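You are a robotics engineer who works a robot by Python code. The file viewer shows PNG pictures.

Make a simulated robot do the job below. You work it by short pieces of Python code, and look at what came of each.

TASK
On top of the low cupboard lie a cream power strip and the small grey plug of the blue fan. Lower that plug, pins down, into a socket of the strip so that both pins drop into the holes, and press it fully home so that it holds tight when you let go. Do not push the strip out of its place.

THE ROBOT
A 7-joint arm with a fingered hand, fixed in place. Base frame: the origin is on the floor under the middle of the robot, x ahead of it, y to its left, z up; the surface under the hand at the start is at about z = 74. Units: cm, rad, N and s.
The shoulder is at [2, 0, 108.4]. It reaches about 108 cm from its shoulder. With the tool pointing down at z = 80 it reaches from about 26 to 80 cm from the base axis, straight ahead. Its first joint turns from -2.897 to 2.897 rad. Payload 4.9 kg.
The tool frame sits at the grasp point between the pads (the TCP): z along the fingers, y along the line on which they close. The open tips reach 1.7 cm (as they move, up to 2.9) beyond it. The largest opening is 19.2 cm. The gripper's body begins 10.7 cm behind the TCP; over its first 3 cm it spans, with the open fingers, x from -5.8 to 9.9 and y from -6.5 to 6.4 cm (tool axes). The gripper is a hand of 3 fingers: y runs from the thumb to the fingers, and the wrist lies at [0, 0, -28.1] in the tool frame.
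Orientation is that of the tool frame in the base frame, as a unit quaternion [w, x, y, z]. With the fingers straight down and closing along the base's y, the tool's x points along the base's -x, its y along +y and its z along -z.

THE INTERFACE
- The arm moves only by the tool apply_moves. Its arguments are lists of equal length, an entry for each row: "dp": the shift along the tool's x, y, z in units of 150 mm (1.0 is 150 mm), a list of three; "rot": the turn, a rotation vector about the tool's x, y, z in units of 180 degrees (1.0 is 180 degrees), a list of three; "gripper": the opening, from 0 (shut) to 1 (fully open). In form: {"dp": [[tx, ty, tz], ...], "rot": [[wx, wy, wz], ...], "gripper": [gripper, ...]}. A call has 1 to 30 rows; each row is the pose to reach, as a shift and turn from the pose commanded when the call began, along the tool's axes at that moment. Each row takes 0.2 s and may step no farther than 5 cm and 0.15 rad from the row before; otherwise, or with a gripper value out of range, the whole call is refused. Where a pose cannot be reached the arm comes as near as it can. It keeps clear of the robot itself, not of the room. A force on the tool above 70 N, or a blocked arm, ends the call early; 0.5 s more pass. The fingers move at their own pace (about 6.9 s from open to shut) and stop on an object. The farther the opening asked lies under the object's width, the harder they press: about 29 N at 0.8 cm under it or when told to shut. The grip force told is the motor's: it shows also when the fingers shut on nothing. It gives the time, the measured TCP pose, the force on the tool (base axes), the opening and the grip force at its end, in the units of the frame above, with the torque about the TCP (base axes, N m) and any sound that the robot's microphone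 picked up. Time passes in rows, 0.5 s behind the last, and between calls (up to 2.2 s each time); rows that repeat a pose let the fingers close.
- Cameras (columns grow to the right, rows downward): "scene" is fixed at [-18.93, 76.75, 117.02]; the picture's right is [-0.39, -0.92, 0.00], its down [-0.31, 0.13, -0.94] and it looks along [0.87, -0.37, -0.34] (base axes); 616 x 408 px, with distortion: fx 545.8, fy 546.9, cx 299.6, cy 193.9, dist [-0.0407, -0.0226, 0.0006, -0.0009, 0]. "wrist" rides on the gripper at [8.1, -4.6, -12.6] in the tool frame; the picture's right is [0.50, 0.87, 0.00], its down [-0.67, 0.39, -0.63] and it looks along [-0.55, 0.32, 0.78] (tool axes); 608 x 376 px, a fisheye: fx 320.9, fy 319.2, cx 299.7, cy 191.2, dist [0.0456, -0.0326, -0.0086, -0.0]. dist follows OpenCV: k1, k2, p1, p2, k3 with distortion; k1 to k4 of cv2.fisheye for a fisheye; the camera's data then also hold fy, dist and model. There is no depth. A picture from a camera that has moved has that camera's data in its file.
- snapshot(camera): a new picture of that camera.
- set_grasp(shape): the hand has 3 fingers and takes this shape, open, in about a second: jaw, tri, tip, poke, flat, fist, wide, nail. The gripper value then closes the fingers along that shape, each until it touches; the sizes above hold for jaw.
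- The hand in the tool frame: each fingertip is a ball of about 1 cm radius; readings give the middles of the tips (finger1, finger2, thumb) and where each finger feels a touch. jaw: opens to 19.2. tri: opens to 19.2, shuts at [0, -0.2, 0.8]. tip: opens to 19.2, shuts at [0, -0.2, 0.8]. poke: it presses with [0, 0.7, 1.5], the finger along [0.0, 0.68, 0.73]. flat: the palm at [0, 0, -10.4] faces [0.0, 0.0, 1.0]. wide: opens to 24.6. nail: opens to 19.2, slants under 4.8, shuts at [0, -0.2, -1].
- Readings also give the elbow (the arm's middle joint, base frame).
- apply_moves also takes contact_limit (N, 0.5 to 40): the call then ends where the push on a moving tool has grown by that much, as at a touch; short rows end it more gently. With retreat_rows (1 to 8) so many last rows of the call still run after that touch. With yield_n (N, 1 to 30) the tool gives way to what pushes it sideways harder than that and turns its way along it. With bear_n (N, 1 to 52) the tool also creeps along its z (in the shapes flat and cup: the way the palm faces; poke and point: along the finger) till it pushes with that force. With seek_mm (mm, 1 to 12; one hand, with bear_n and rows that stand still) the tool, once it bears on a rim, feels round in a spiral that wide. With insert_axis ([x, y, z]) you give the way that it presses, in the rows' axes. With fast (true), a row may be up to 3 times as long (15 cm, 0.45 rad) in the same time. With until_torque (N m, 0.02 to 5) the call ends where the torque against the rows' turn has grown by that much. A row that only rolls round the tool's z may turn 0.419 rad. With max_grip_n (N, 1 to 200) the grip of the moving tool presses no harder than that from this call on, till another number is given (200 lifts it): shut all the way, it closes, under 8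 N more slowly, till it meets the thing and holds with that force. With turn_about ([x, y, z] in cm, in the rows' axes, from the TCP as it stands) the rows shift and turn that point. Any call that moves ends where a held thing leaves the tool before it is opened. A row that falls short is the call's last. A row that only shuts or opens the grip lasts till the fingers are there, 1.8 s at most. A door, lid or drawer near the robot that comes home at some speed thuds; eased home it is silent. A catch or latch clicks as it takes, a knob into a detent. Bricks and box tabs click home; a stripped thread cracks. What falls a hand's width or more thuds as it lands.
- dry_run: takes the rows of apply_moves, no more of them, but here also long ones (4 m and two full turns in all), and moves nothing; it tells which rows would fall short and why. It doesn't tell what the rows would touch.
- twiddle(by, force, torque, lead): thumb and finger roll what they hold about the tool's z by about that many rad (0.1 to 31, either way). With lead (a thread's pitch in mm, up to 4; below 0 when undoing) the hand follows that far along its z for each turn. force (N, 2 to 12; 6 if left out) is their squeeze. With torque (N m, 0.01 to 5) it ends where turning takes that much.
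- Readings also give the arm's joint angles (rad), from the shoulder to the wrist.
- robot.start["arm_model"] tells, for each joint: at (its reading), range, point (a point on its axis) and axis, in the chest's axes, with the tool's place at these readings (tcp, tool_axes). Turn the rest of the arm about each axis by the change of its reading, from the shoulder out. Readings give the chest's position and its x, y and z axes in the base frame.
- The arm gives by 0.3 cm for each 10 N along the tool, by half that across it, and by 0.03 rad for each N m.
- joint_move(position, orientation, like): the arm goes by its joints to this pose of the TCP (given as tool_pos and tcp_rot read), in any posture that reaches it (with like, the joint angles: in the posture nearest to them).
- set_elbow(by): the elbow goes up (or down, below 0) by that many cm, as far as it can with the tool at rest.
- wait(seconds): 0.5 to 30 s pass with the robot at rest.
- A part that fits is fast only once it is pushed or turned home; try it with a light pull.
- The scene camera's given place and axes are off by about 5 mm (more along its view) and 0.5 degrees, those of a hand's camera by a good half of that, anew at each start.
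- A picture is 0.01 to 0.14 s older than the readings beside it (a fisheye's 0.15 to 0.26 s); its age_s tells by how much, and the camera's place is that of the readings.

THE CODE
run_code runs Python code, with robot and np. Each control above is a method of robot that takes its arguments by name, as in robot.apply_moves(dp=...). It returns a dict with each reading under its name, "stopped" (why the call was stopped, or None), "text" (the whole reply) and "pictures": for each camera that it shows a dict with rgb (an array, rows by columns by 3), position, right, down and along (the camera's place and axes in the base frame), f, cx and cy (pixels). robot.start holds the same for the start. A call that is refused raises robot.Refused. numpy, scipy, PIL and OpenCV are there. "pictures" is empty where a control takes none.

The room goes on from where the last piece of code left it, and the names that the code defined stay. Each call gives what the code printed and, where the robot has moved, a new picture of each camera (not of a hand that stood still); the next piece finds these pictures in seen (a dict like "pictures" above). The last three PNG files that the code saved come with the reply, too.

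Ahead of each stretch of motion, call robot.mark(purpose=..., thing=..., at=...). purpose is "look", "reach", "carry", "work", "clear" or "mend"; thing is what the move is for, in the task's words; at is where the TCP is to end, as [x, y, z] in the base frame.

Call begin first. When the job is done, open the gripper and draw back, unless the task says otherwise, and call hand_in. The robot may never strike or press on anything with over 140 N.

Request:
begin()

```text
The code runs in /workdir/runs/start0.
t: 0.0
tool_pos: [50.87, 18.36, 103.5]
tcp_rot: [0.0, 0.0, 1.0, -0.001]
ft_force: [-0.3, 0.3, -0.3]
moment: [-0.03, -0.01, 0.0]
opening: 19.18
grip_force: 0.2
shape: jaw
fingertips: [[9.08, 5.32, 0.78], [-9.11, 5.36, 0.85], [0.05, -10.63, 0.78]]
joint angles: [-0.492, 0.075, 0.243, 1.606, 0.0, 1.218, -1.079]
elbow: [11.58, 4.91, 142.07]
chest position: [0.06, 0.07, 108.33]
chest axes: [[1.0, -0.0004, -0.0001], [0.0004, 1.0, -0.0001], [0.0001, 0.0001, 1.0]]
at 0 s; pictures: scene, wrist
```

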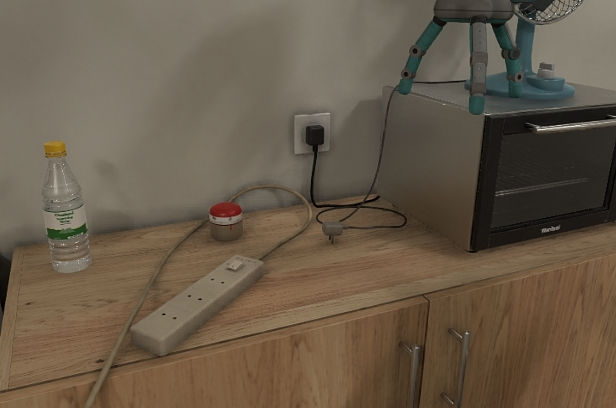

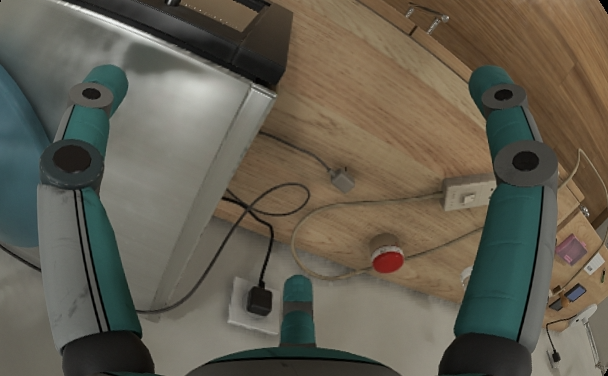

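```python
import cv2, numpy as np
from PIL import Image
S=robot.start
print({k:(v if k not in('pictures',) else None) for k,v in S.items()})
for c,p in S['pictures'].items():
    print(c,{k:v for k,v in p.items() if k!='rgb'})
def crop(p,box,s,name):
    rgb=p['rgb'] if isinstance(p,dict) else p
    x0,y0,x1,y1=box
    im=cv2.resize(rgb[y0:y1,x0:x1],None,fx=s,fy=s,interpolation=cv2.INTER_CUBIC)
    Image.fromarray(im).save(name)
crop(S['pictures']['scene'],(280,180,420,270),8,'a.png')
crop(S['pictures']['scene'],(110,240,290,370),6,'b.png')
crop(S['pictures']['wrist'],(290,130,410,220),9,'c.png')
```

```text
{'stopped': None, 'text': 't: 0.0\ntool_pos: [50.87, 18.36, 103.5]\ntcp_rot: [0.0, 0.0, 1.0, -0.001]\nft_force: [-0.3, 0.3, -0.3]\nmoment: [-0.03, -0.01, 0.0]\nopening: 19.18\ngrip_force: 0.2\nshape: jaw\nfingertips: [[9.08, 5.32, 0.78], [-9.11, 5.36, 0.85], [0.05, -10.63, 0.78]]\njoint angles: [-0.492, 0.075, 0.243, 1.606, 0.0, 1.218, -1.079]\nelbow: [11.58, 4.91, 142.07]\nchest position: [0.06, 0.07, 108.33]\nchest axes: [[1.0, -0.0004, -0.0001], [0.0004, 1.0, -0.0001], [0.0001, 0.0001, 1.0]]', 't': 0.0, 'tool_pos': [50.87, 18.36, 103.5], 'tcp_rot': [0.0, 0.0, 1.0, -0.001], 'ft_force': [-0.3, 0.3, -0.3], 'moment': [-0.03, -0.01, 0.0], 'opening': 19.18, 'grip_force': 0.2, 'shape': 'jaw', 'fingertips': [[9.08, 5.32, 0.78], [-9.11, 5.36, 0.85], [0.05, -10.63, 0.78]], 'joint angles': [-0.492, 0.075, 0.243, 1.606, 0.0, 1.218, -1.079], 'elbow': [11.58, 4.91, 142.07], 'chest position': [0.06, 0.07, 108.33], 'chest axes': [[1.0, -0.0004, -0.0001], [0.0004, 1.0, -0.0001], [0.0001, 0.0001, 1.0]], 'pictures': None, 'arm_model': {'at': [-0.49201, 0.07435, 0.2426, 1.60553, -0.00017, 1.21876, -1.07826], 'range': [[-2.86234, 2.86234], [-1.46608, 2.05949], [-0.45379, 1.65806], [0.03491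, 2.56563], [-2.86234, 2.86234], [-2.00713, 2.00713], [-3.00197, 3.00197]], 'point': [[2.0, -0.01, -17.32], [1.99, -0.01, 0.02], [3.18, 0.63, 18.06], [11.47, 5.07, 34.01], [23.82, 11.69, 33.09], [50.75, 18.38, 23.22], [50.75, 18.38, 16.22]], 'axis': [[0.0001, 0.0001, -1.0], [-0.4724, 0.8814, 0.0], [-0.4724, 0.8814, 0.0], [-0.4724, 0.8814, 0.0], [0.8274, 0.4435, -0.3446], [-0.4725, 0.8813, -0.0001], [0.0002, 0.0, -1.0]], 'slides': [False, False, False, False, False, False, False], 'tcp': [50.75, 18.39, -4.9], 'tool_axes': [[-1.0, 0.0004, -0.0002], [0.0004, 1.0, 0.0], [0.0002, 0.0, -1.0]]}}
scene {'position': array([-18.93,  76.75, 117.02]), 'right': array([-0.3932, -0.9195,  0.    ]), 'down': array([-0.3084,  0.1319, -0.9421]), 'along': array([ 0.8662, -0.3704, -0.3354]), 'f': 545.8, 'cx': 299.6, 'cy': 193.9, 'fy': 546.9, 'dist': array([-0.0407, -0.0226,  0.0006, -0.0009,  0.    ]), 'model': 'radial', 'age_s': 0.083}
wrist {'position': array([ 42.63,  13.77, 116.18]), 'right': array([-4.990e-01,  8.666e-01,  2.000e-04]), 'down': array([0.6717, 0.3867, 0.6319]), 'along': array([ 0.5475,  0.3155, -0.7751]), 'f': 320.9, 'cx': 299.7, 'cy': 191.2, 'fy': 319.2, 'dist': array([ 0.0456, -0.0326, -0.0086, -0.    ]), 'model': 'fisheye', 'age_s': 0.164}
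at 0 s; pictures: a.png, b.png, c.png
```

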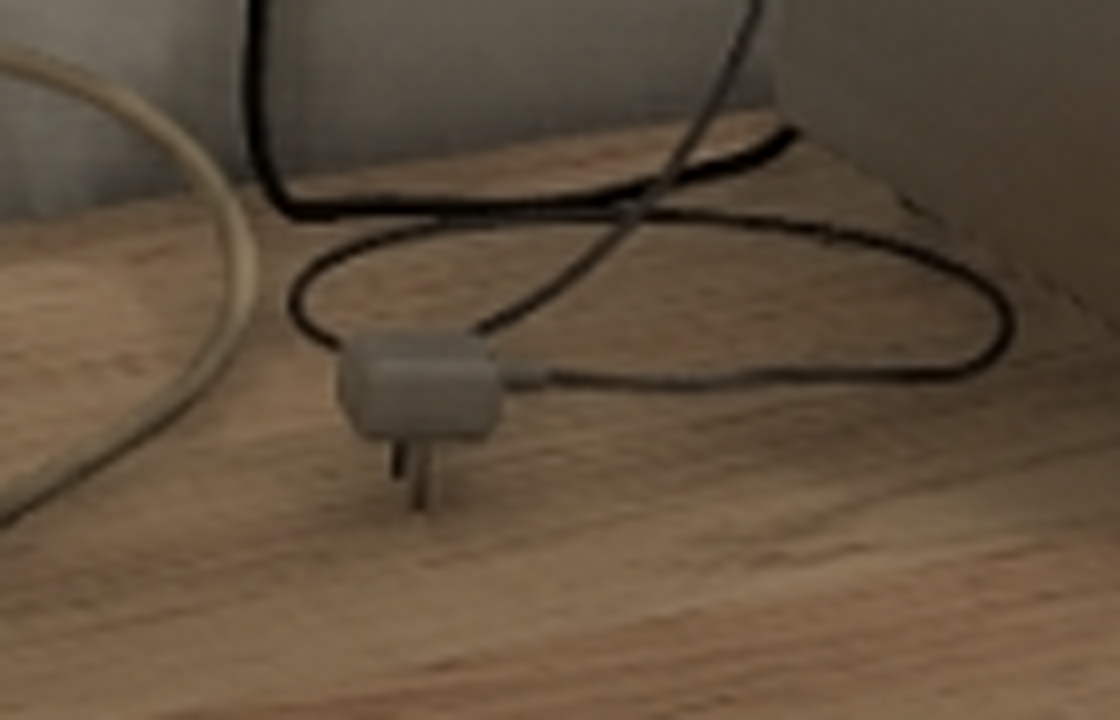

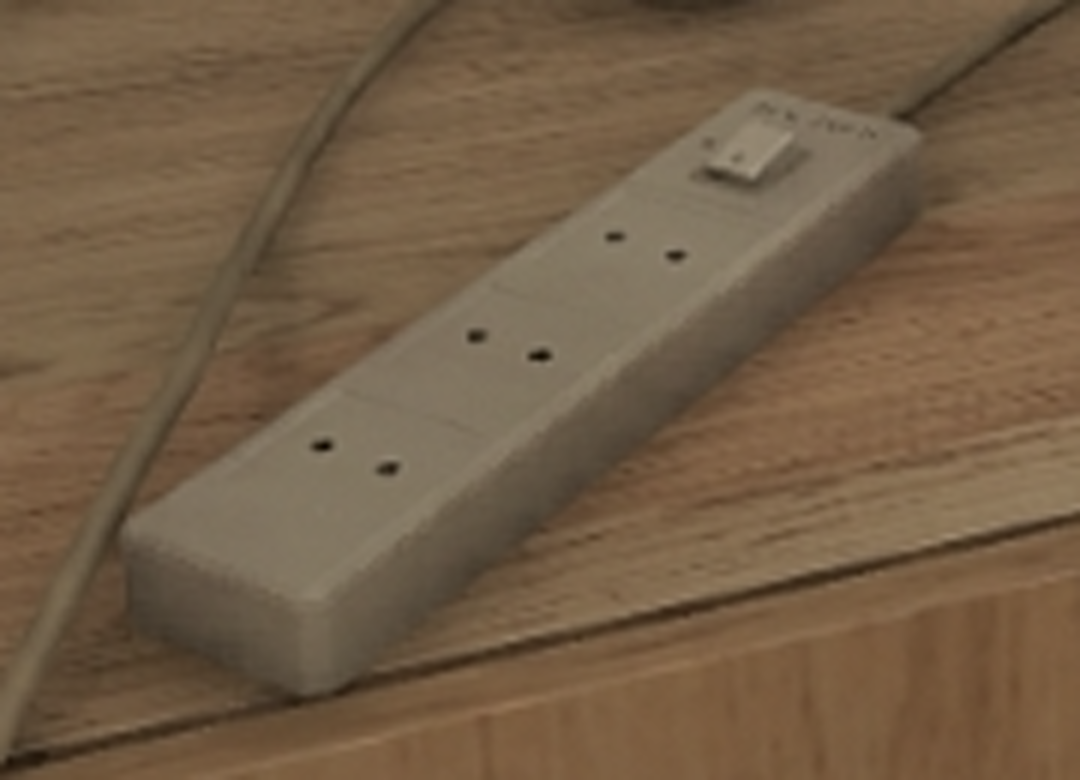

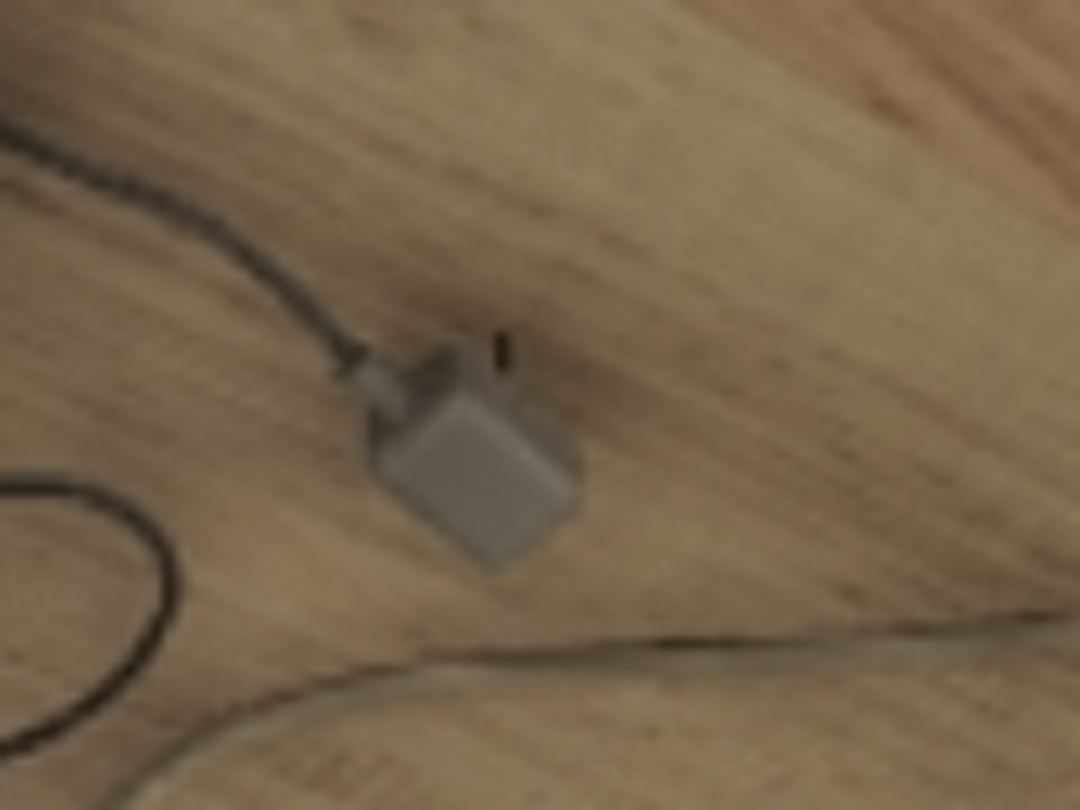

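```python
from scipy.spatial.transform import Rotation as Rot
from scipy.optimize import least_squares
def Kof(p): return np.array([[p['f'],0,p['cx']],[0,p['fy'],p['cy']],[0,0,1.]])
def Rof(p): return np.array([p['right'],p['down'],p['along']]).T
def ray(p,uv):
    pt=np.array([[uv]],float)
    if p['model']=='fisheye': n=cv2.fisheye.undistortPoints(pt,Kof(p),np.array(p['dist'],float))[0,0]
    else: n=cv2.undistortPoints(pt,Kof(p),np.array(p['dist'],float))[0,0]
    d=Rof(p)@np.array([n[0],n[1],1]); return np.array(p['position'],float),d/np.linalg.norm(d)
def proj(p,X):
    X=np.atleast_2d(np.array(X,float)); c=(X-p['position'])@Rof(p)
    if p['model']=='fisheye':
        r=np.hypot(c[:,0],c[:,1]); th=np.arctan2(r,c[:,2]); k=p['dist']
        td=th*(1+k[0]*th**2+k[1]*th**4+k[2]*th**6+k[3]*th**8)
        return np.c_[p['f']*td*c[:,0]/r+p['cx'],p['fy']*td*c[:,1]/r+p['cy']]
    return cv2.projectPoints(c,np.zeros(3),np.zeros(3),Kof(p),np.array(p['dist'],float))[0][:,0]
def onz(p,uv,z):
    o,d=ray(p,uv); return o+d*(z-o[2])/d[2]
def tri(obs):
    A=np.zeros((3,3));b=np.zeros(3);rs=[ray(p,uv) for p,uv in obs]
    for o,d in rs:
        M=np.eye(3)-np.outer(d,d);A+=M;b+=M@o
    X=np.linalg.solve(A,b)
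    return X,[round(float(np.linalg.norm(np.cross(X-o,d))),2) for o,d in rs]
def px(box,s,u,v): return (box[0]+(u+.5)/s-.5, box[1]+(v+.5)/s-.5)
np.set_printoptions(precision=2,suppress=True)
s0=S['pictures']['scene'];w0=S['pictures']['wrist']
A=lambda u,v:px((280,180),8,u,v);B=lambda u,v:px((110,240),6,u,v);C=lambda u,v:px((290,130),9,u,v)
print('pin tip',tri([(s0,A(421,512)),(w0,C(503,333))]))
print('top centre',tri([(s0,A(420,345)),(w0,C(478,480))]))
for uv in [(421,512),(398,482)]: print(onz(s0,A(*uv),74))
print(onz(w0,C(503,333),74))
for uv in [(462,395),(580,492),(495,573),(378,470)]: print('top',onz(w0,C(*uv),78))
for z in (77,77.5,78):
  for uv in [(322,445),(388,468),(476,336),(540,355),(615,237),(676,255)]: print(z,onz(s0,B(*uv),z))
for uv in [(315,698),(130,625),(918,210)]: print('bot',onz(s0,B(*uv),74))
for uv in [(315,605),(125,535),(920,130),(760,88)]: print('top',onz(s0,B(*uv),77))
crop(w0,(420,150,520,230),10,'a.png')
crop(s0,(0,0,616,408),2.5,'b.png')
crop(w0,(0,0,608,376),2.5,'c.png')
```

```text
pin tip (array([64.19, 34.63, 74.12]), [0.06, 0.06])
top centre (array([65.06, 34.23, 77.87]), [0.04, 0.04])
[64.32 34.51 74.  ]
[66.06 34.26 74.  ]
[64.31 34.75 74.  ]
top [63.62 32.88 78.  ]
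top [64.29 35.78 78.  ]
top [66.48 35.55 78.  ]
top [65.62 32.54 78.  ]
77 [47.22 68.58 77.  ]
77 [45.69 67.38 77.  ]
77 [50.67 64.3  77.  ]
77 [49.2  63.09 77.  ]
77 [54.18 59.97 77.  ]
77 [52.67 58.8  77.  ]
77.5 [46.39 68.68 77.5 ]
77.5 [44.88 67.5  77.5 ]
77.5 [49.8  64.46 77.5 ]
77.5 [48.35 63.27 77.5 ]
77.5 [53.27 60.18 77.5 ]
77.5 [51.78 59.03 77.5 ]
78 [45.57 68.78 78.  ]
78 [44.08 67.62 78.  ]
78 [48.93 64.61 78.  ]
78 [47.5  63.44 78.  ]
78 [52.36 60.39 78.  ]
78 [50.88 59.25 78.  ]
bot [42.1  69.89 74.  ]
bot [46.35 73.24 74.  ]
bot [57.9  50.59 74.  ]
top [41.04 69.81 77.  ]
top [45.23 73.16 77.  ]
top [56.83 50.84 77.  ]
top [61.02 54.07 77.  ]
at 0 s; pictures: a.png, b.png, c.png
```

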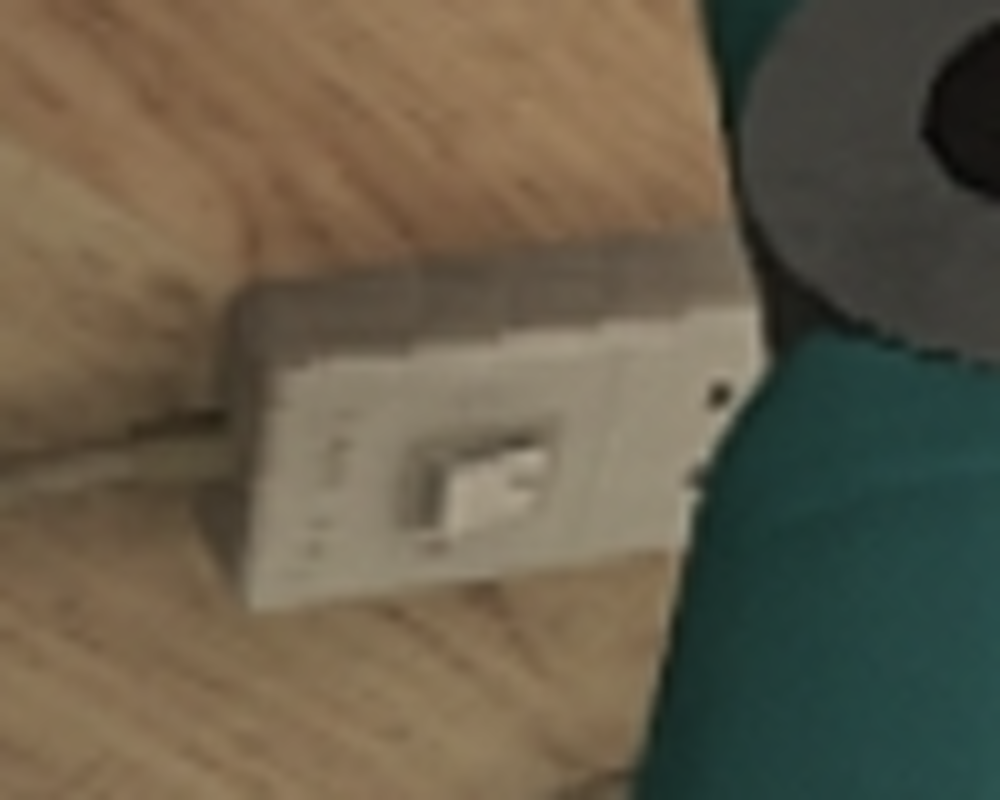

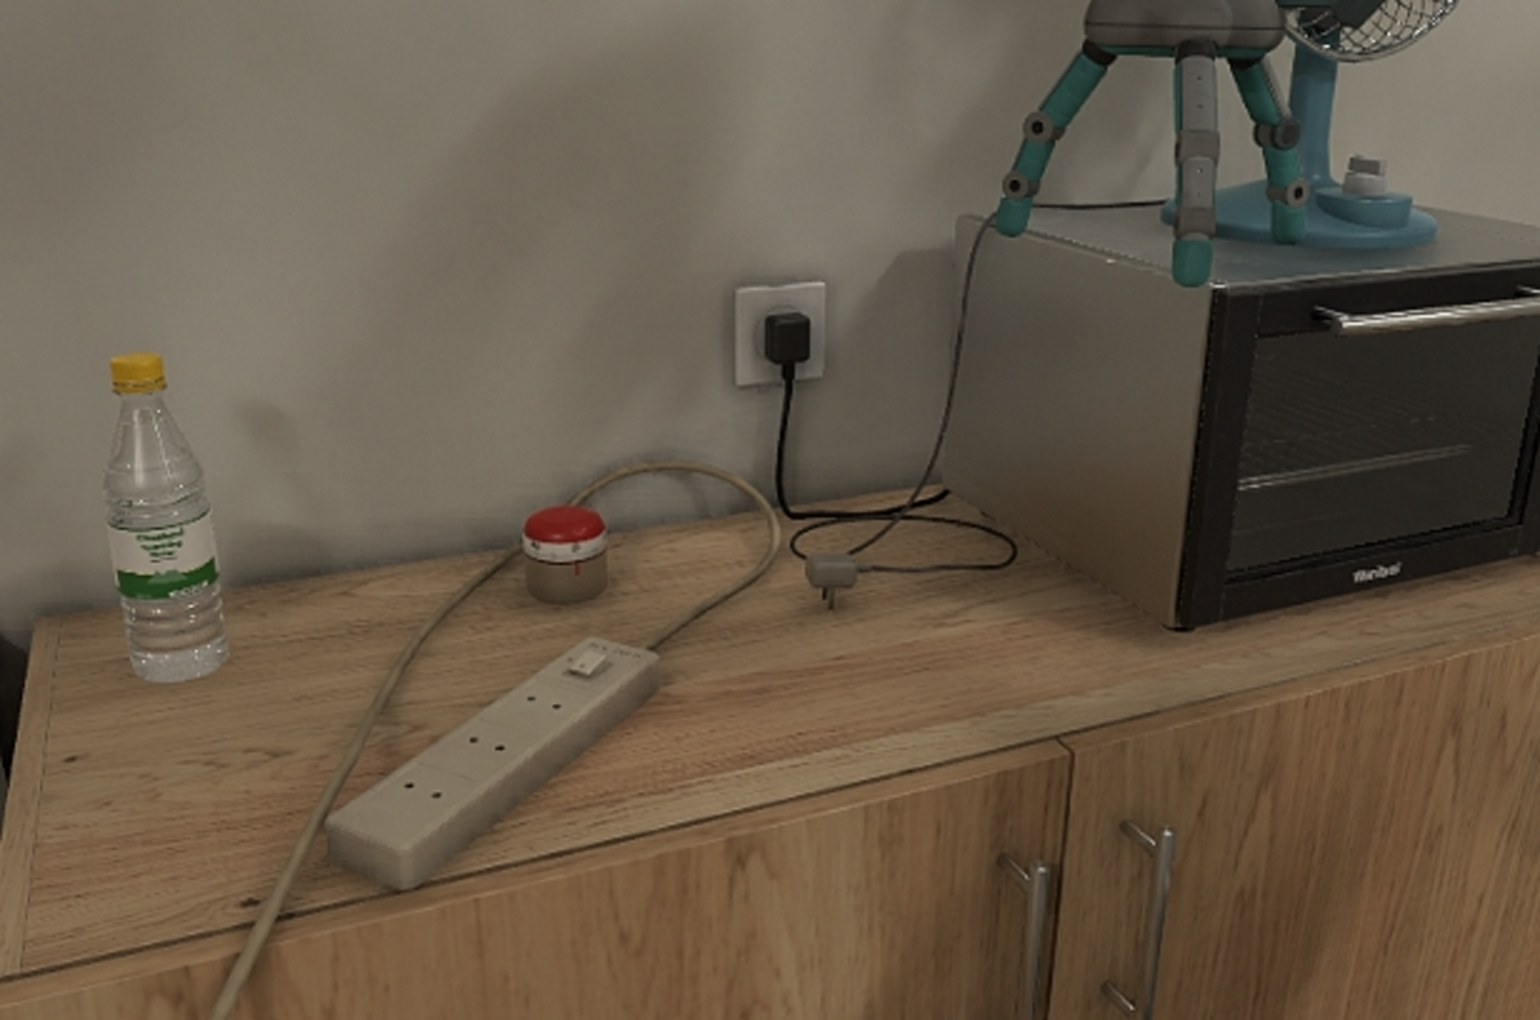

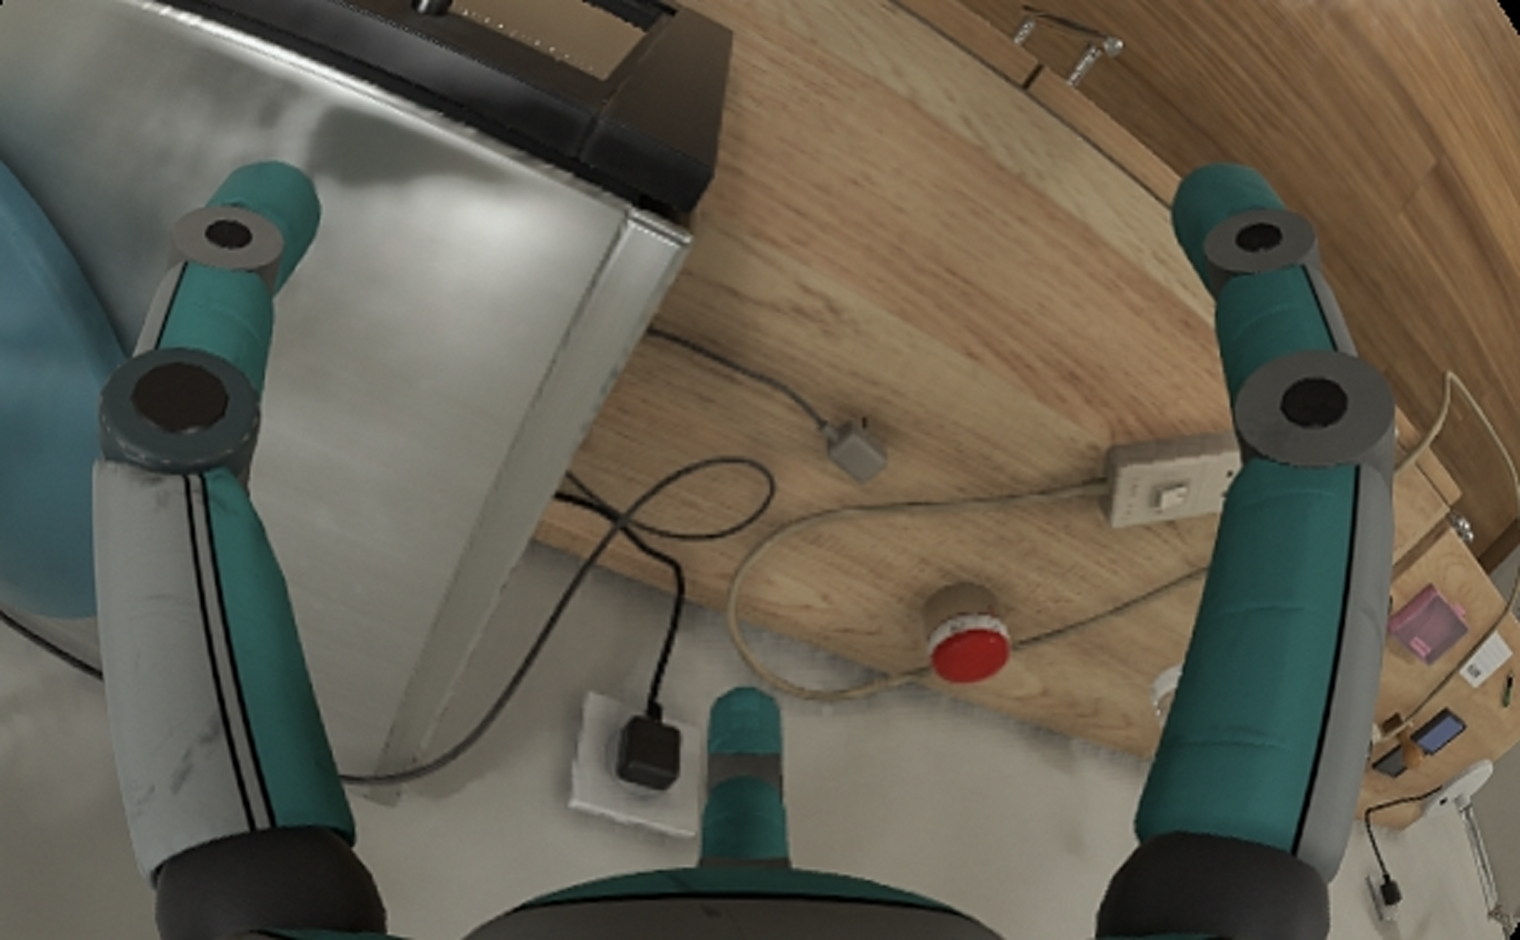

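```python
D=lambda u,v:px((420,150),10,u,v); F=lambda u,v:px((0,0),2.5,u,v)
print('hole',tri([(s0,B(676,255)),(w0,D(718,395))]))
print('corner',tri([(s0,B(760,88)),(w0,D(250,608))]))
print('timer',tri([(s0,F(565,518)),(w0,F(970,657))]))
print('oven top front',tri([(s0,F(1213,287)),(w0,F(688,238))]))
print('oven top back',tri([(s0,F(958,217)),(w0,F(398,803))]))
print('oven foot',onz(s0,F(1180,630),74),onz(s0,F(945,488),74))
print('fan base',onz(s0,F(1300,215),98),onz(w0,F(120,400),98))
print('wall socket',tri([(s0,F(790,340)),(w0,F(648,760))]))
def Rtool(az,lean=0,leanaz=None):
    a=np.radians(az); y=np.array([np.cos(a),np.sin(a),0]); z=np.array([0,0,-1.]); R=np.c_[np.cross(y,z),y,z]
    la=np.radians(az if leanaz is None else leanaz); d=np.array([np.cos(la),np.sin(la),0])
    return Rot.from_rotvec(np.cross(z,d)*np.radians(lean)).as_matrix()@R
def q2R(q): return Rot.from_quat([q[1],q[2],q[3],q[0]]).as_matrix()
cmdP=np.array(S['tool_pos']);cmdR=q2R(S['tcp_rot'])
def rows(poses,P=None,R=None):
    P=cmdP if P is None else P; R=cmdR if R is None else R
    return dict(dp=[(R.T@(np.array(p)-P)/15).tolist() for p,r,g in poses],rot=[(Rot.from_matrix(R.T@r).as_rotvec()/np.pi).tolist() for p,r,g in poses],gripper=[float(g) for p,r,g in poses])
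for lean in (0,3,6):
    ps=[([65,34.3,88],Rtool(-10,lean),.4),([65,34.3,78],Rtool(-10,lean),.4),([54.5,59.2,83],Rtool(38,lean),.4),([54.5,59.2,78.5],Rtool(38,lean),.4)]
    r=robot.dry_run(**rows(ps)); print(lean,r['text'])
```

```text
hole (array([53.07, 58.74, 76.84]), [0.07, 0.07])
corner (array([61.25, 54.06, 76.98]), [0.09, 0.09])
timer (array([75.21, 51.6 , 79.92]), [0.18, 0.18])
oven top front (array([48.76, 15.71, 99.93]), [0.25, 0.25])
oven top back (array([ 79.15,  15.94, 100.04]), [0.03, 0.03])
oven foot [51.1  12.73 74.  ] [84.35 12.7  74.  ]
fan base [ 80.42 -23.12  98.  ] [62.98  1.33 98.  ]
wall socket (array([82.88, 29.73, 90.4 ]), [0.36, 0.36])
0 every row is in reach
fingertips at the last pose, as now bent (base frame): [[53.0, 69.7, 77.8], [64.2, 55.4, 77.7], [46.1, 52.8, 77.7]]
3 every row is in reach
fingertips at the last pose, as now bent (base frame): [[53.0, 69.7, 78.0], [64.2, 55.4, 78.0], [46.1, 52.8, 77.2]]
6 every row is in reach
fingertips at the last pose, as now bent (base frame): [[53.0, 69.7, 78.3], [64.2, 55.4, 78.3], [46.2, 52.8, 76.6]]
at 0 s; pictures: scene, wrist
```

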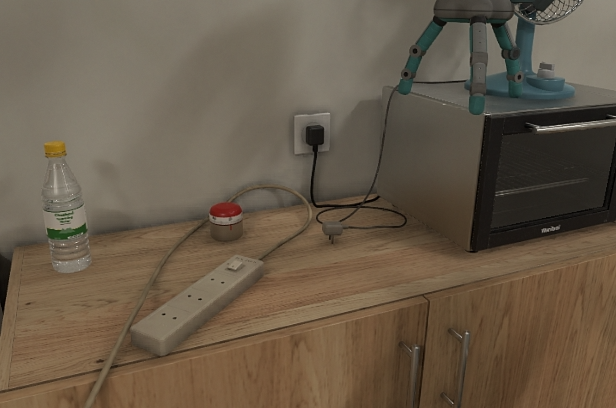

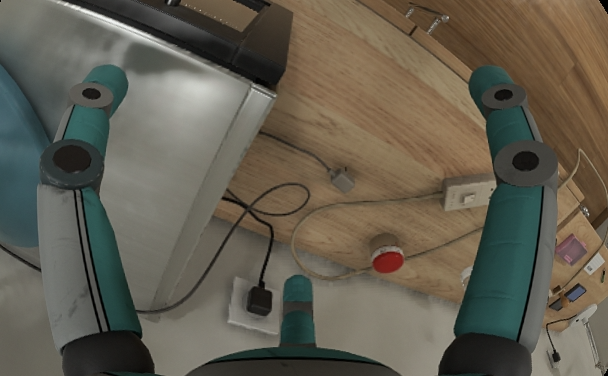

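```python
def sm(t): t=np.clip(t,0,1); return t*t*(3-2*t)
def slerp(R0,R1,s): return R0@Rot.from_rotvec(s*Rot.from_matrix(R0.T@R1).as_rotvec()).as_matrix()
log=[]
def go(poses,**kw):
    global cmdP,cmdR
    r=robot.apply_moves(**rows(poses),**kw)
    cmdP=np.array(poses[-1][0],float);cmdR=poses[-1][1]
    log.append(r); print(r['text']); return r
P1=np.array([64.7,34.4,86.]);R1=Rtool(-12,3)
N=24;ps=[]
tips=np.array([[9.2,5.3,.8],[-9.2,5.3,.8],[0,-10.6,.8]])
mind=99
for i in range(1,N+1):
    t=i/N
    p=cmdP.copy(); p[0]+=(P1[0]-cmdP[0])*sm(t/.85); p[1]+=(P1[1]-cmdP[1])*sm(t/.65); p[2]+=(P1[2]-cmdP[2])*sm((t-.33)/.67)
    R=slerp(cmdR,R1,sm(t)); g=1+(6.5/19.2-1)*min(1,t*1.05)
    ps.append((p,R,g))
    T=tips@R.T+p
    d=np.linalg.norm(np.maximum(0,np.maximum(np.array([44,-30,74])-T,T-np.array([81,16,100.1]))),axis=1).min()-1
    mind=min(mind,d)
print('least clearance',mind)
if mind>1.2:
    robot.mark(purpose='reach',thing='small grey plug',at=[65.1,34.3,78.0])
    r1=go(ps)
```

```text
least clearance 1.5186843754247263
t: 5.3
tool_pos: [64.65, 34.45, 85.91]
tcp_rot: [0.022, 0.777, 0.629, 0.017]
ft_force: [-0.3, -0.5, 0.2]
moment: [0.03, 0.01, 0.02]
opening: 6.47
grip_force: 0.0
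shape: jaw
fingertips: [[3.47, 2.0, 0.74], [-3.49, 2.09, 0.7], [0.03, -4.17, 0.68]]
joint angles: [-0.614, 0.771, 0.222, 1.011, -0.045, 1.1, 0.845]
elbow: [26.58, 17.29, 127.77]
joints allow a turn about the tool's z of: [2.094, -3.84]
chest position: [0.06, 0.07, 108.33]
chest axes: [[1.0, -0.0004, -0.0001], [0.0004, 1.0, -0.0001], [0.0001, 0.0001, 1.0]]
at 5 s; pictures: scene, wrist
```

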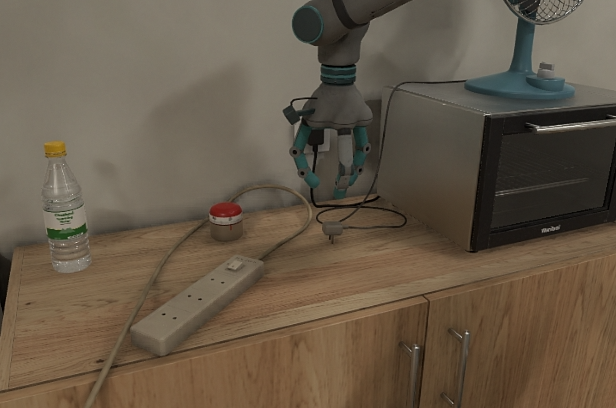

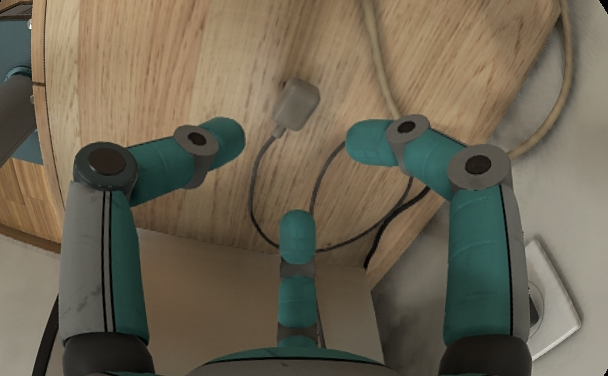

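```python
w1=seen['wrist'];s1=seen['scene']
print({k:v for k,v in w1.items() if k!='rgb'})
def cropg(p,box,s,name,pts=None,lines=None,gain=1.0):
    rgb=p['rgb'] if isinstance(p,dict) else p
    x0,y0,x1,y1=box
    im=cv2.resize(np.asarray(rgb[y0:y1,x0:x1],np.float32),None,fx=s,fy=s,interpolation=cv2.INTER_CUBIC)
    im=np.ascontiguousarray(np.clip(im*gain,0,255).astype(np.uint8))
    f=lambda u:(int(round((u[0]-x0+.5)*s-.5)),int(round((u[1]-y0+.5)*s-.5)))
    if pts is not None:
        for u in pts: cv2.circle(im,f(u),3,(255,0,0),-1)
    if lines is not None:
        for a,b in lines: cv2.line(im,f(a),f(b),(0,255,0),1,cv2.LINE_AA)
    Image.fromarray(im).save(name)
def tipsW(r): return np.array(r['fingertips'])@q2R(r['tcp_rot']).T+np.array(r['tool_pos'])
cropg(w1,(255,65,335,150),12,'a.png',gain=1.3)
cropg(w1,(170,90,440,290),4,'b.png',pts=proj(w1,tipsW(r1)),gain=1.3)
cropg(s1,(280,130,390,255),8,'c.png',pts=proj(s1,tipsW(r1)),gain=1.6)
```

```text
{'position': array([60.95, 43.38, 98.42]), 'right': array([0.95, 0.31, 0.05]), 'down': array([ 0.21, -0.73,  0.65]), 'along': array([ 0.24, -0.61, -0.76]), 'f': 320.9, 'cx': 299.7, 'cy': 191.2, 'fy': 319.2, 'dist': array([ 0.05, -0.03, -0.01, -0.  ]), 'model': 'fisheye', 'age_s': 0.185}
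at 5 s; pictures: a.png, b.png, c.png
```

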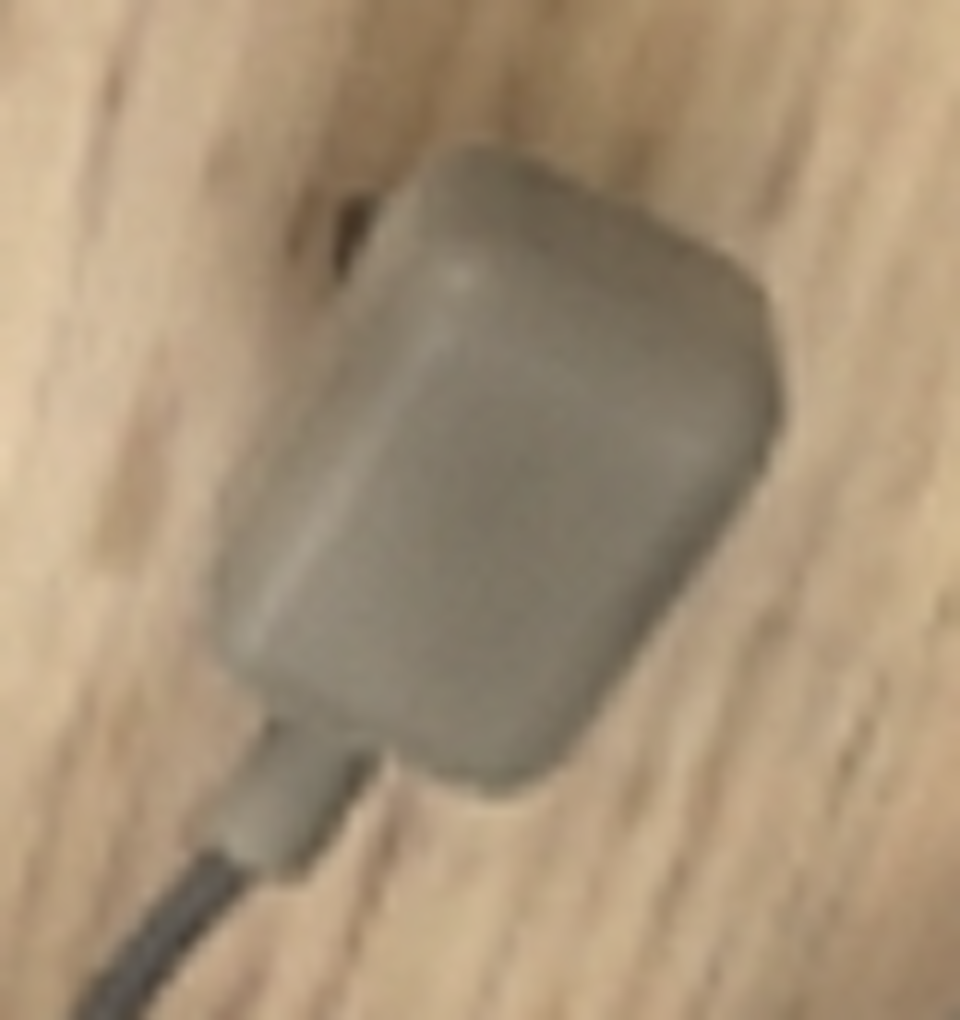

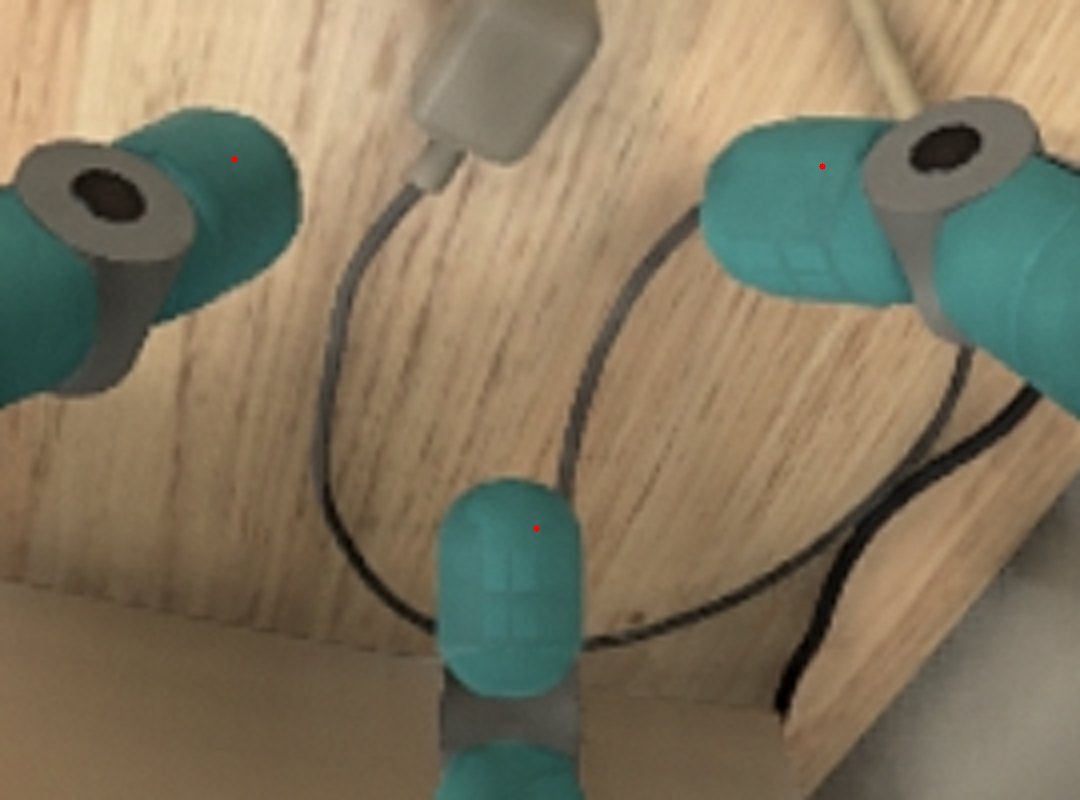

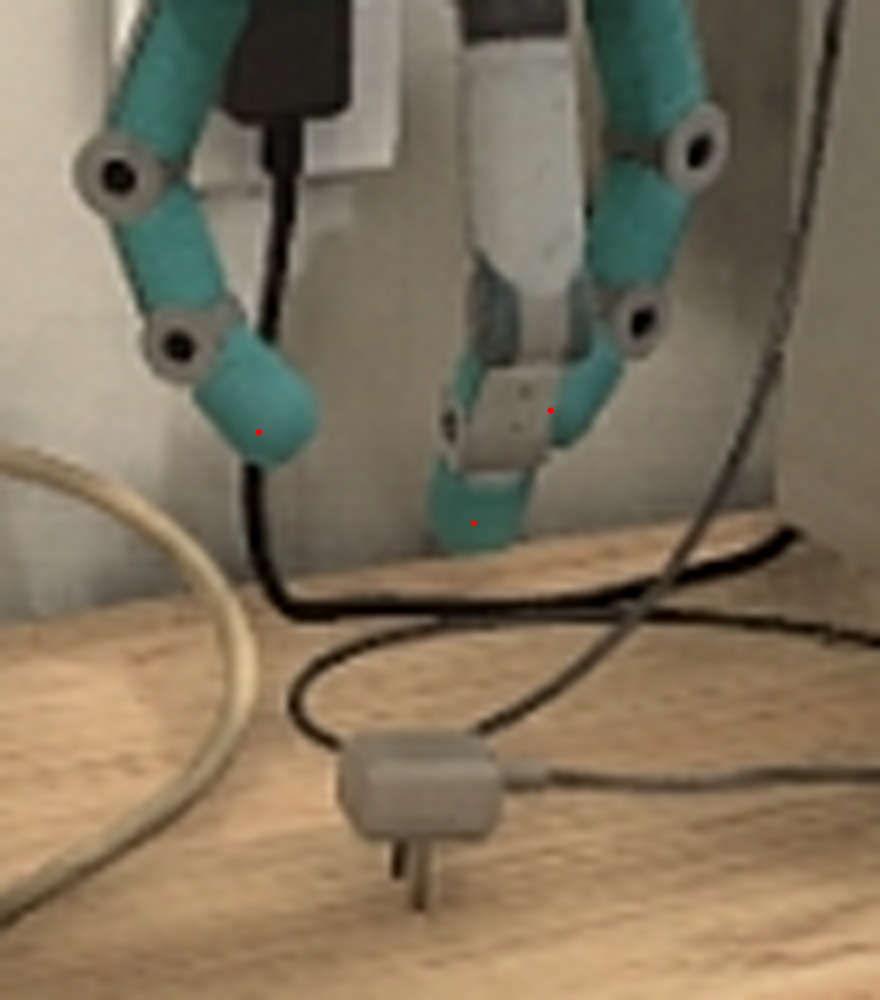

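```python
def ortho(p,z,x0,x1,y0,y1,res):
    xs=np.arange(x0,x1,res);ys=np.arange(y0,y1,res)
    X,Y=np.meshgrid(xs,ys,indexing='ij')
    uv=proj(p,np.c_[X.ravel(),Y.ravel(),np.full(X.size,z)]).reshape(X.shape+(2,)).astype(np.float32)
    return cv2.remap(np.asarray(p['rgb']),uv[...,0],uv[...,1],cv2.INTER_CUBIC)
ext=(40,86,14,64);res=.1
o=[ortho(p,74,*ext,res) for p in (w0,w1,s0)]
Image.fromarray(np.hstack(o)).save('a.png')
cropg(w1,(50,100,260,230),6,'b.png',gain=1.4)
cropg(w1,(330,100,540,230),6,'c.png',gain=1.4)
```

```text
at 5 s; pictures: a.png, b.png, c.png
```

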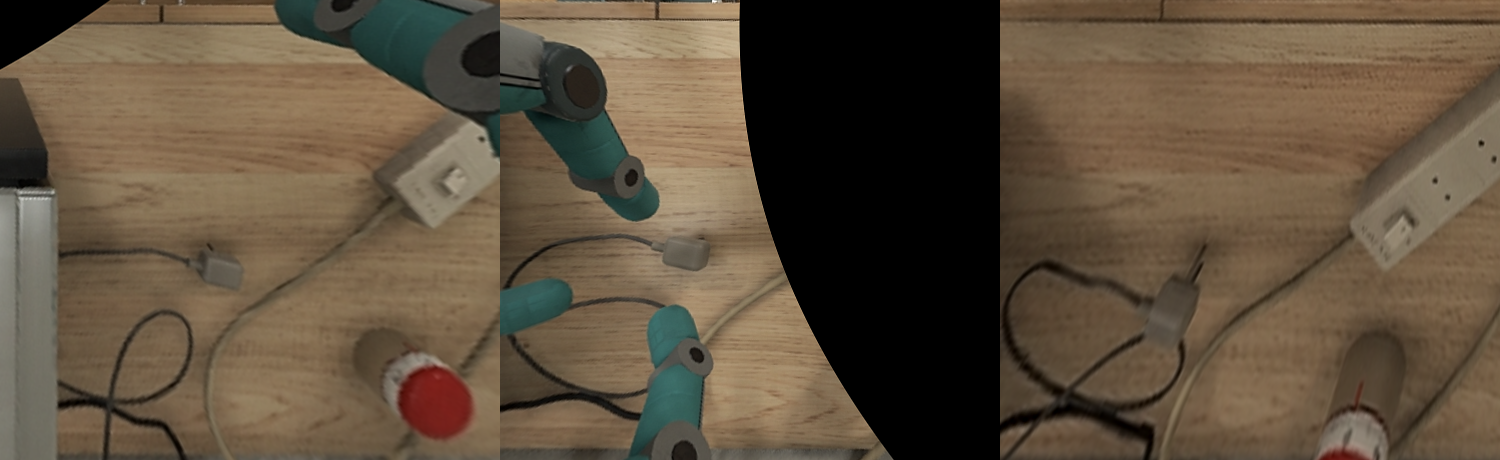

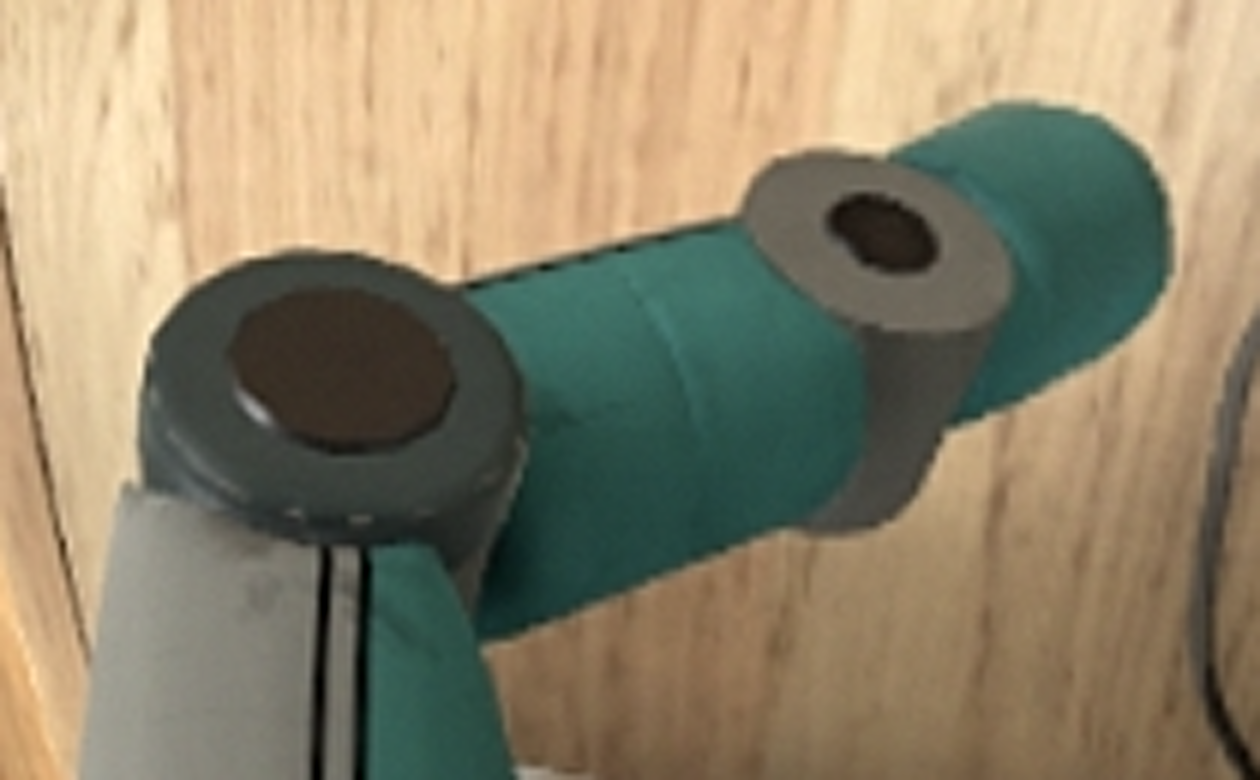

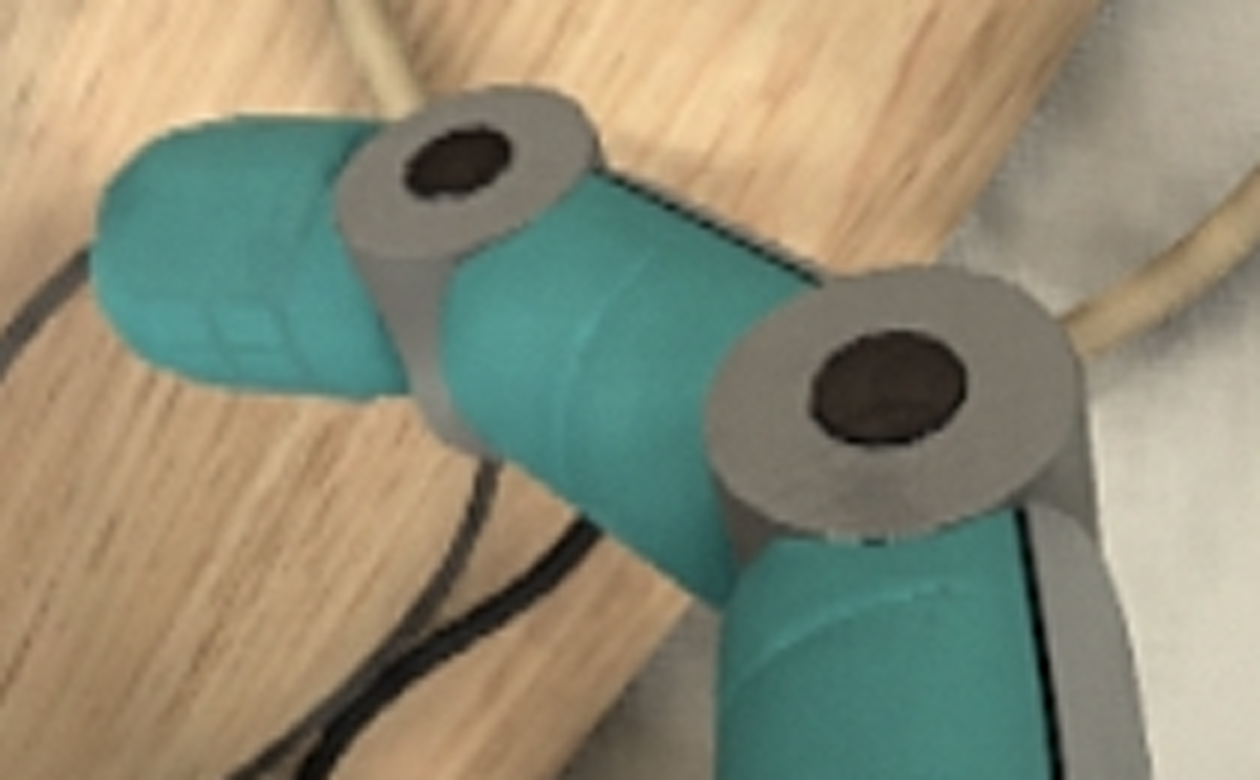

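```python
def corr(p,x):
    R=Rof(p); u,_,vt=np.linalg.svd(R); R=u@vt
    q=dict(p); q['position']=np.array(p['position'],float)+R@x[:3]; R2=R@Rot.from_rotvec(x[3:6]).as_matrix()
    q['right'],q['down'],q['along']=R2.T; return q
def rays(p,uv):
    pt=np.array(uv,float).reshape(-1,1,2)
    if p['model']=='fisheye': n=cv2.fisheye.undistortPoints(pt,Kof(p),np.array(p['dist'],float))[:,0]
    else: n=cv2.undistortPoints(pt,Kof(p),np.array(p['dist'],float))[:,0]
    d=np.c_[n,np.ones(len(n))]@Rof(p).T; return d/np.linalg.norm(d,axis=1)[:,None]
def onzs(p,uv,z):
    d=rays(p,uv); o=np.array(p['position']); return o+d*((z-o[2])/d[:,2])[:,None]
def woodmask(im):
    f=cv2.GaussianBlur(im.astype(np.float32),(0,0),1)
    r,g,b=f[...,0],f[...,1],f[...,2]
    return ((r-b)/(r+1)>.27)&(r>g)&(r>55)
def hp(im,s1=1.2,s2=6):
    g=np.log(im.astype(np.float32).mean(2)+5); return cv2.GaussianBlur(g,(0,0),s1)-cv2.GaussianBlur(g,(0,0),s2)
def match(pa,pb,z=74,ext=(42.6,83,14,80),res=.1,h=18,sr=10,s1=1.3,thr=.7,step=14):
    a=ortho(pa,z,*ext,res);b=ortho(pb,z,*ext,res);ma,mb=woodmask(a),woodmask(b);ha,hb=hp(a,s1),hp(b,s1)
    out=[]
    for i in range(h+sr,a.shape[0]-h-sr,step):
        for j in range(h+sr,a.shape[1]-h-sr,step):
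            m=h+5
            if ma[i-m:i+m,j-m:j+m].mean()<.995 or mb[i-m:i+m,j-m:j+m].mean()<.995: continue
            c=cv2.matchTemplate(hb[i-h-sr:i+h+sr+1,j-h-sr:j+h+sr+1],ha[i-h:i+h+1,j-h:j+h+1],cv2.TM_CCOEFF_NORMED)
            k,l=np.unravel_index(c.argmax(),c.shape)
            if c.max()<thr or k in(0,2*sr) or l in (0,2*sr): continue
            dk=.5*(c[k-1,l]-c[k+1,l])/(c[k-1,l]-2*c[k,l]+c[k+1,l]); dl=.5*(c[k,l-1]-c[k,l+1])/(c[k,l-1]-2*c[k,l]+c[k,l+1])
            Xa=np.array([ext[0]+i*res,ext[2]+j*res,z]);Xb=Xa+np.array([k+dk-sr,l+dl-sr,0])*res
            out.append(np.r_[proj(pa,Xa)[0],proj(pb,Xb)[0],Xa[:2],(Xb-Xa)[:2],c.max()])
    return np.array(out).reshape(-1,9)
pics={'w0':w0,'w1':w1,'s':s0}
M={('w0','w1'):match(w0,w1),('w0','s'):match(w0,s0,s1=2),('w1','s'):match(w1,s0,s1=2)}
for k,m in M.items(): print(k,len(m),np.median(m[:,6:8],0),m[:,6:8].std(0))
E=lambda u,v:px((255,65),12,u,v); G=lambda u,v:px((170,90),4,u,v); H=lambda u,v:px((280,130),8,u,v)
tracks=[[('s',A(421,512)),('w0',C(503,333)),('w1',E(358,205))],
 [('s',B(676,255)),('w0',D(718,395))],
 [('s',A(548,378)),('w0',C(357,366)),('w1',E(240,855))],
 [('s',H(118,176)),('w1',px((330,100),6,888,387))],
 [('s',H(178,346)),('w1',px((330,100),6,459,162))]]
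# finger 2 lies in the hand's plane of symmetry
nsym=np.array([.5,.866,0])
sym=[('w1',r1,G(511,560)),('w1',r1,G(510,790)),('w0',S,F(746,720)),('w0',S,F(745,830))]
def solve(verbose=True):
    wn=[k for k in pics if k!='s']
    def cams(x):
        c={'s':corr(pics['s'],x[6:12])}
        for i,k in enumerate(wn): c[k]=corr(corr(pics[k],x[13+6*i:19+6*i]),x[:6])
        return c
    def res(x):
        c=cams(x);R=[x[:3]/.25,x[3:6]/.005,x[6:9]/np.array([.5,.5,.9]),x[9:12]/.008,[(x[12]-74)/.5]]
        for i,k in enumerate(wn): R+= [x[13+6*i:16+6*i]/.03,x[16+6*i:19+6*i]/.001]
        for (a,b),m in M.items():
            if len(m): R.append(((onzs(c[a],m[:,:2],x[12])-onzs(c[b],m[:,2:4],x[12]))[:,:2]/(np.array([.1,.2]) if 's' in (a,b) else np.array([.04,.1]))).ravel())
        for t in tracks:
            X,_=tri([(c[k],uv) for k,uv in t]); R.append(np.concatenate([proj(c[k],X)[0]-uv for k,uv in t])/.5)
        for k,r,uv in sym:
            o,d=ray(c[k],uv); T=tipsW(r)[1]; X=o+d*np.linalg.norm(T-o)
            R.append([(q2R(r['tcp_rot']).T@(X-r['tool_pos']))@nsym/.06])
        return np.concatenate(R)
    x0=np.zeros(13+6*len(wn));x0[12]=74
    sol=least_squares(res,x0,loss='soft_l1',x_scale='jac')
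    x=sol.x; sd=np.sqrt(np.diag(np.linalg.inv(sol.jac.T@sol.jac)))
    if verbose:
        print('wrist',x[:3],np.degrees(x[3:6]),'sd',sd[:3],np.degrees(sd[3:6]));print('scene',x[6:9],np.degrees(x[9:12]),'sd',sd[6:9]);print('z',x[12],sd[12],'med res',np.median(abs(sol.fun)))
        c=cams(x)
        for t in tracks: print(tri([(c[k],uv) for k,uv in t]))
    return x,cams(x)
cal,cam=solve()
```

```text
('w0', 'w1') 68 [-0.53 -0.62] [0.07 0.16]
('w0', 's') 456 [ 0.07 -0.35] [0.13 0.13]
('w1', 's') 79 [0.55 0.25] [0.16 0.24]
wrist [ 0.13 -0.25 -0.12] [0.13 0.02 0.05] sd [0.1  0.17 0.2 ] [0.07 0.14 0.16]
scene [-0.26 -0.13  0.11] [-0.22  0.16 -0.17] sd [0.34 0.24 0.38]
z 74.00314827301446 0.26352925373709496 med res 0.17543017975835795
(array([63.94, 34.65, 73.89]), [0.03, 0.03, 0.05])
(array([52.79, 58.75, 76.68]), [0.01, 0.01])
(array([64.14, 31.33, 76.81]), [0.12, 0.12, 0.07])
(array([68.4 , 40.45, 91.11]), [0.01, 0.01])
(array([67.7 , 39.27, 87.2 ]), [0.01, 0.01])
at 5 s; pictures: none, as the robot has not moved
```

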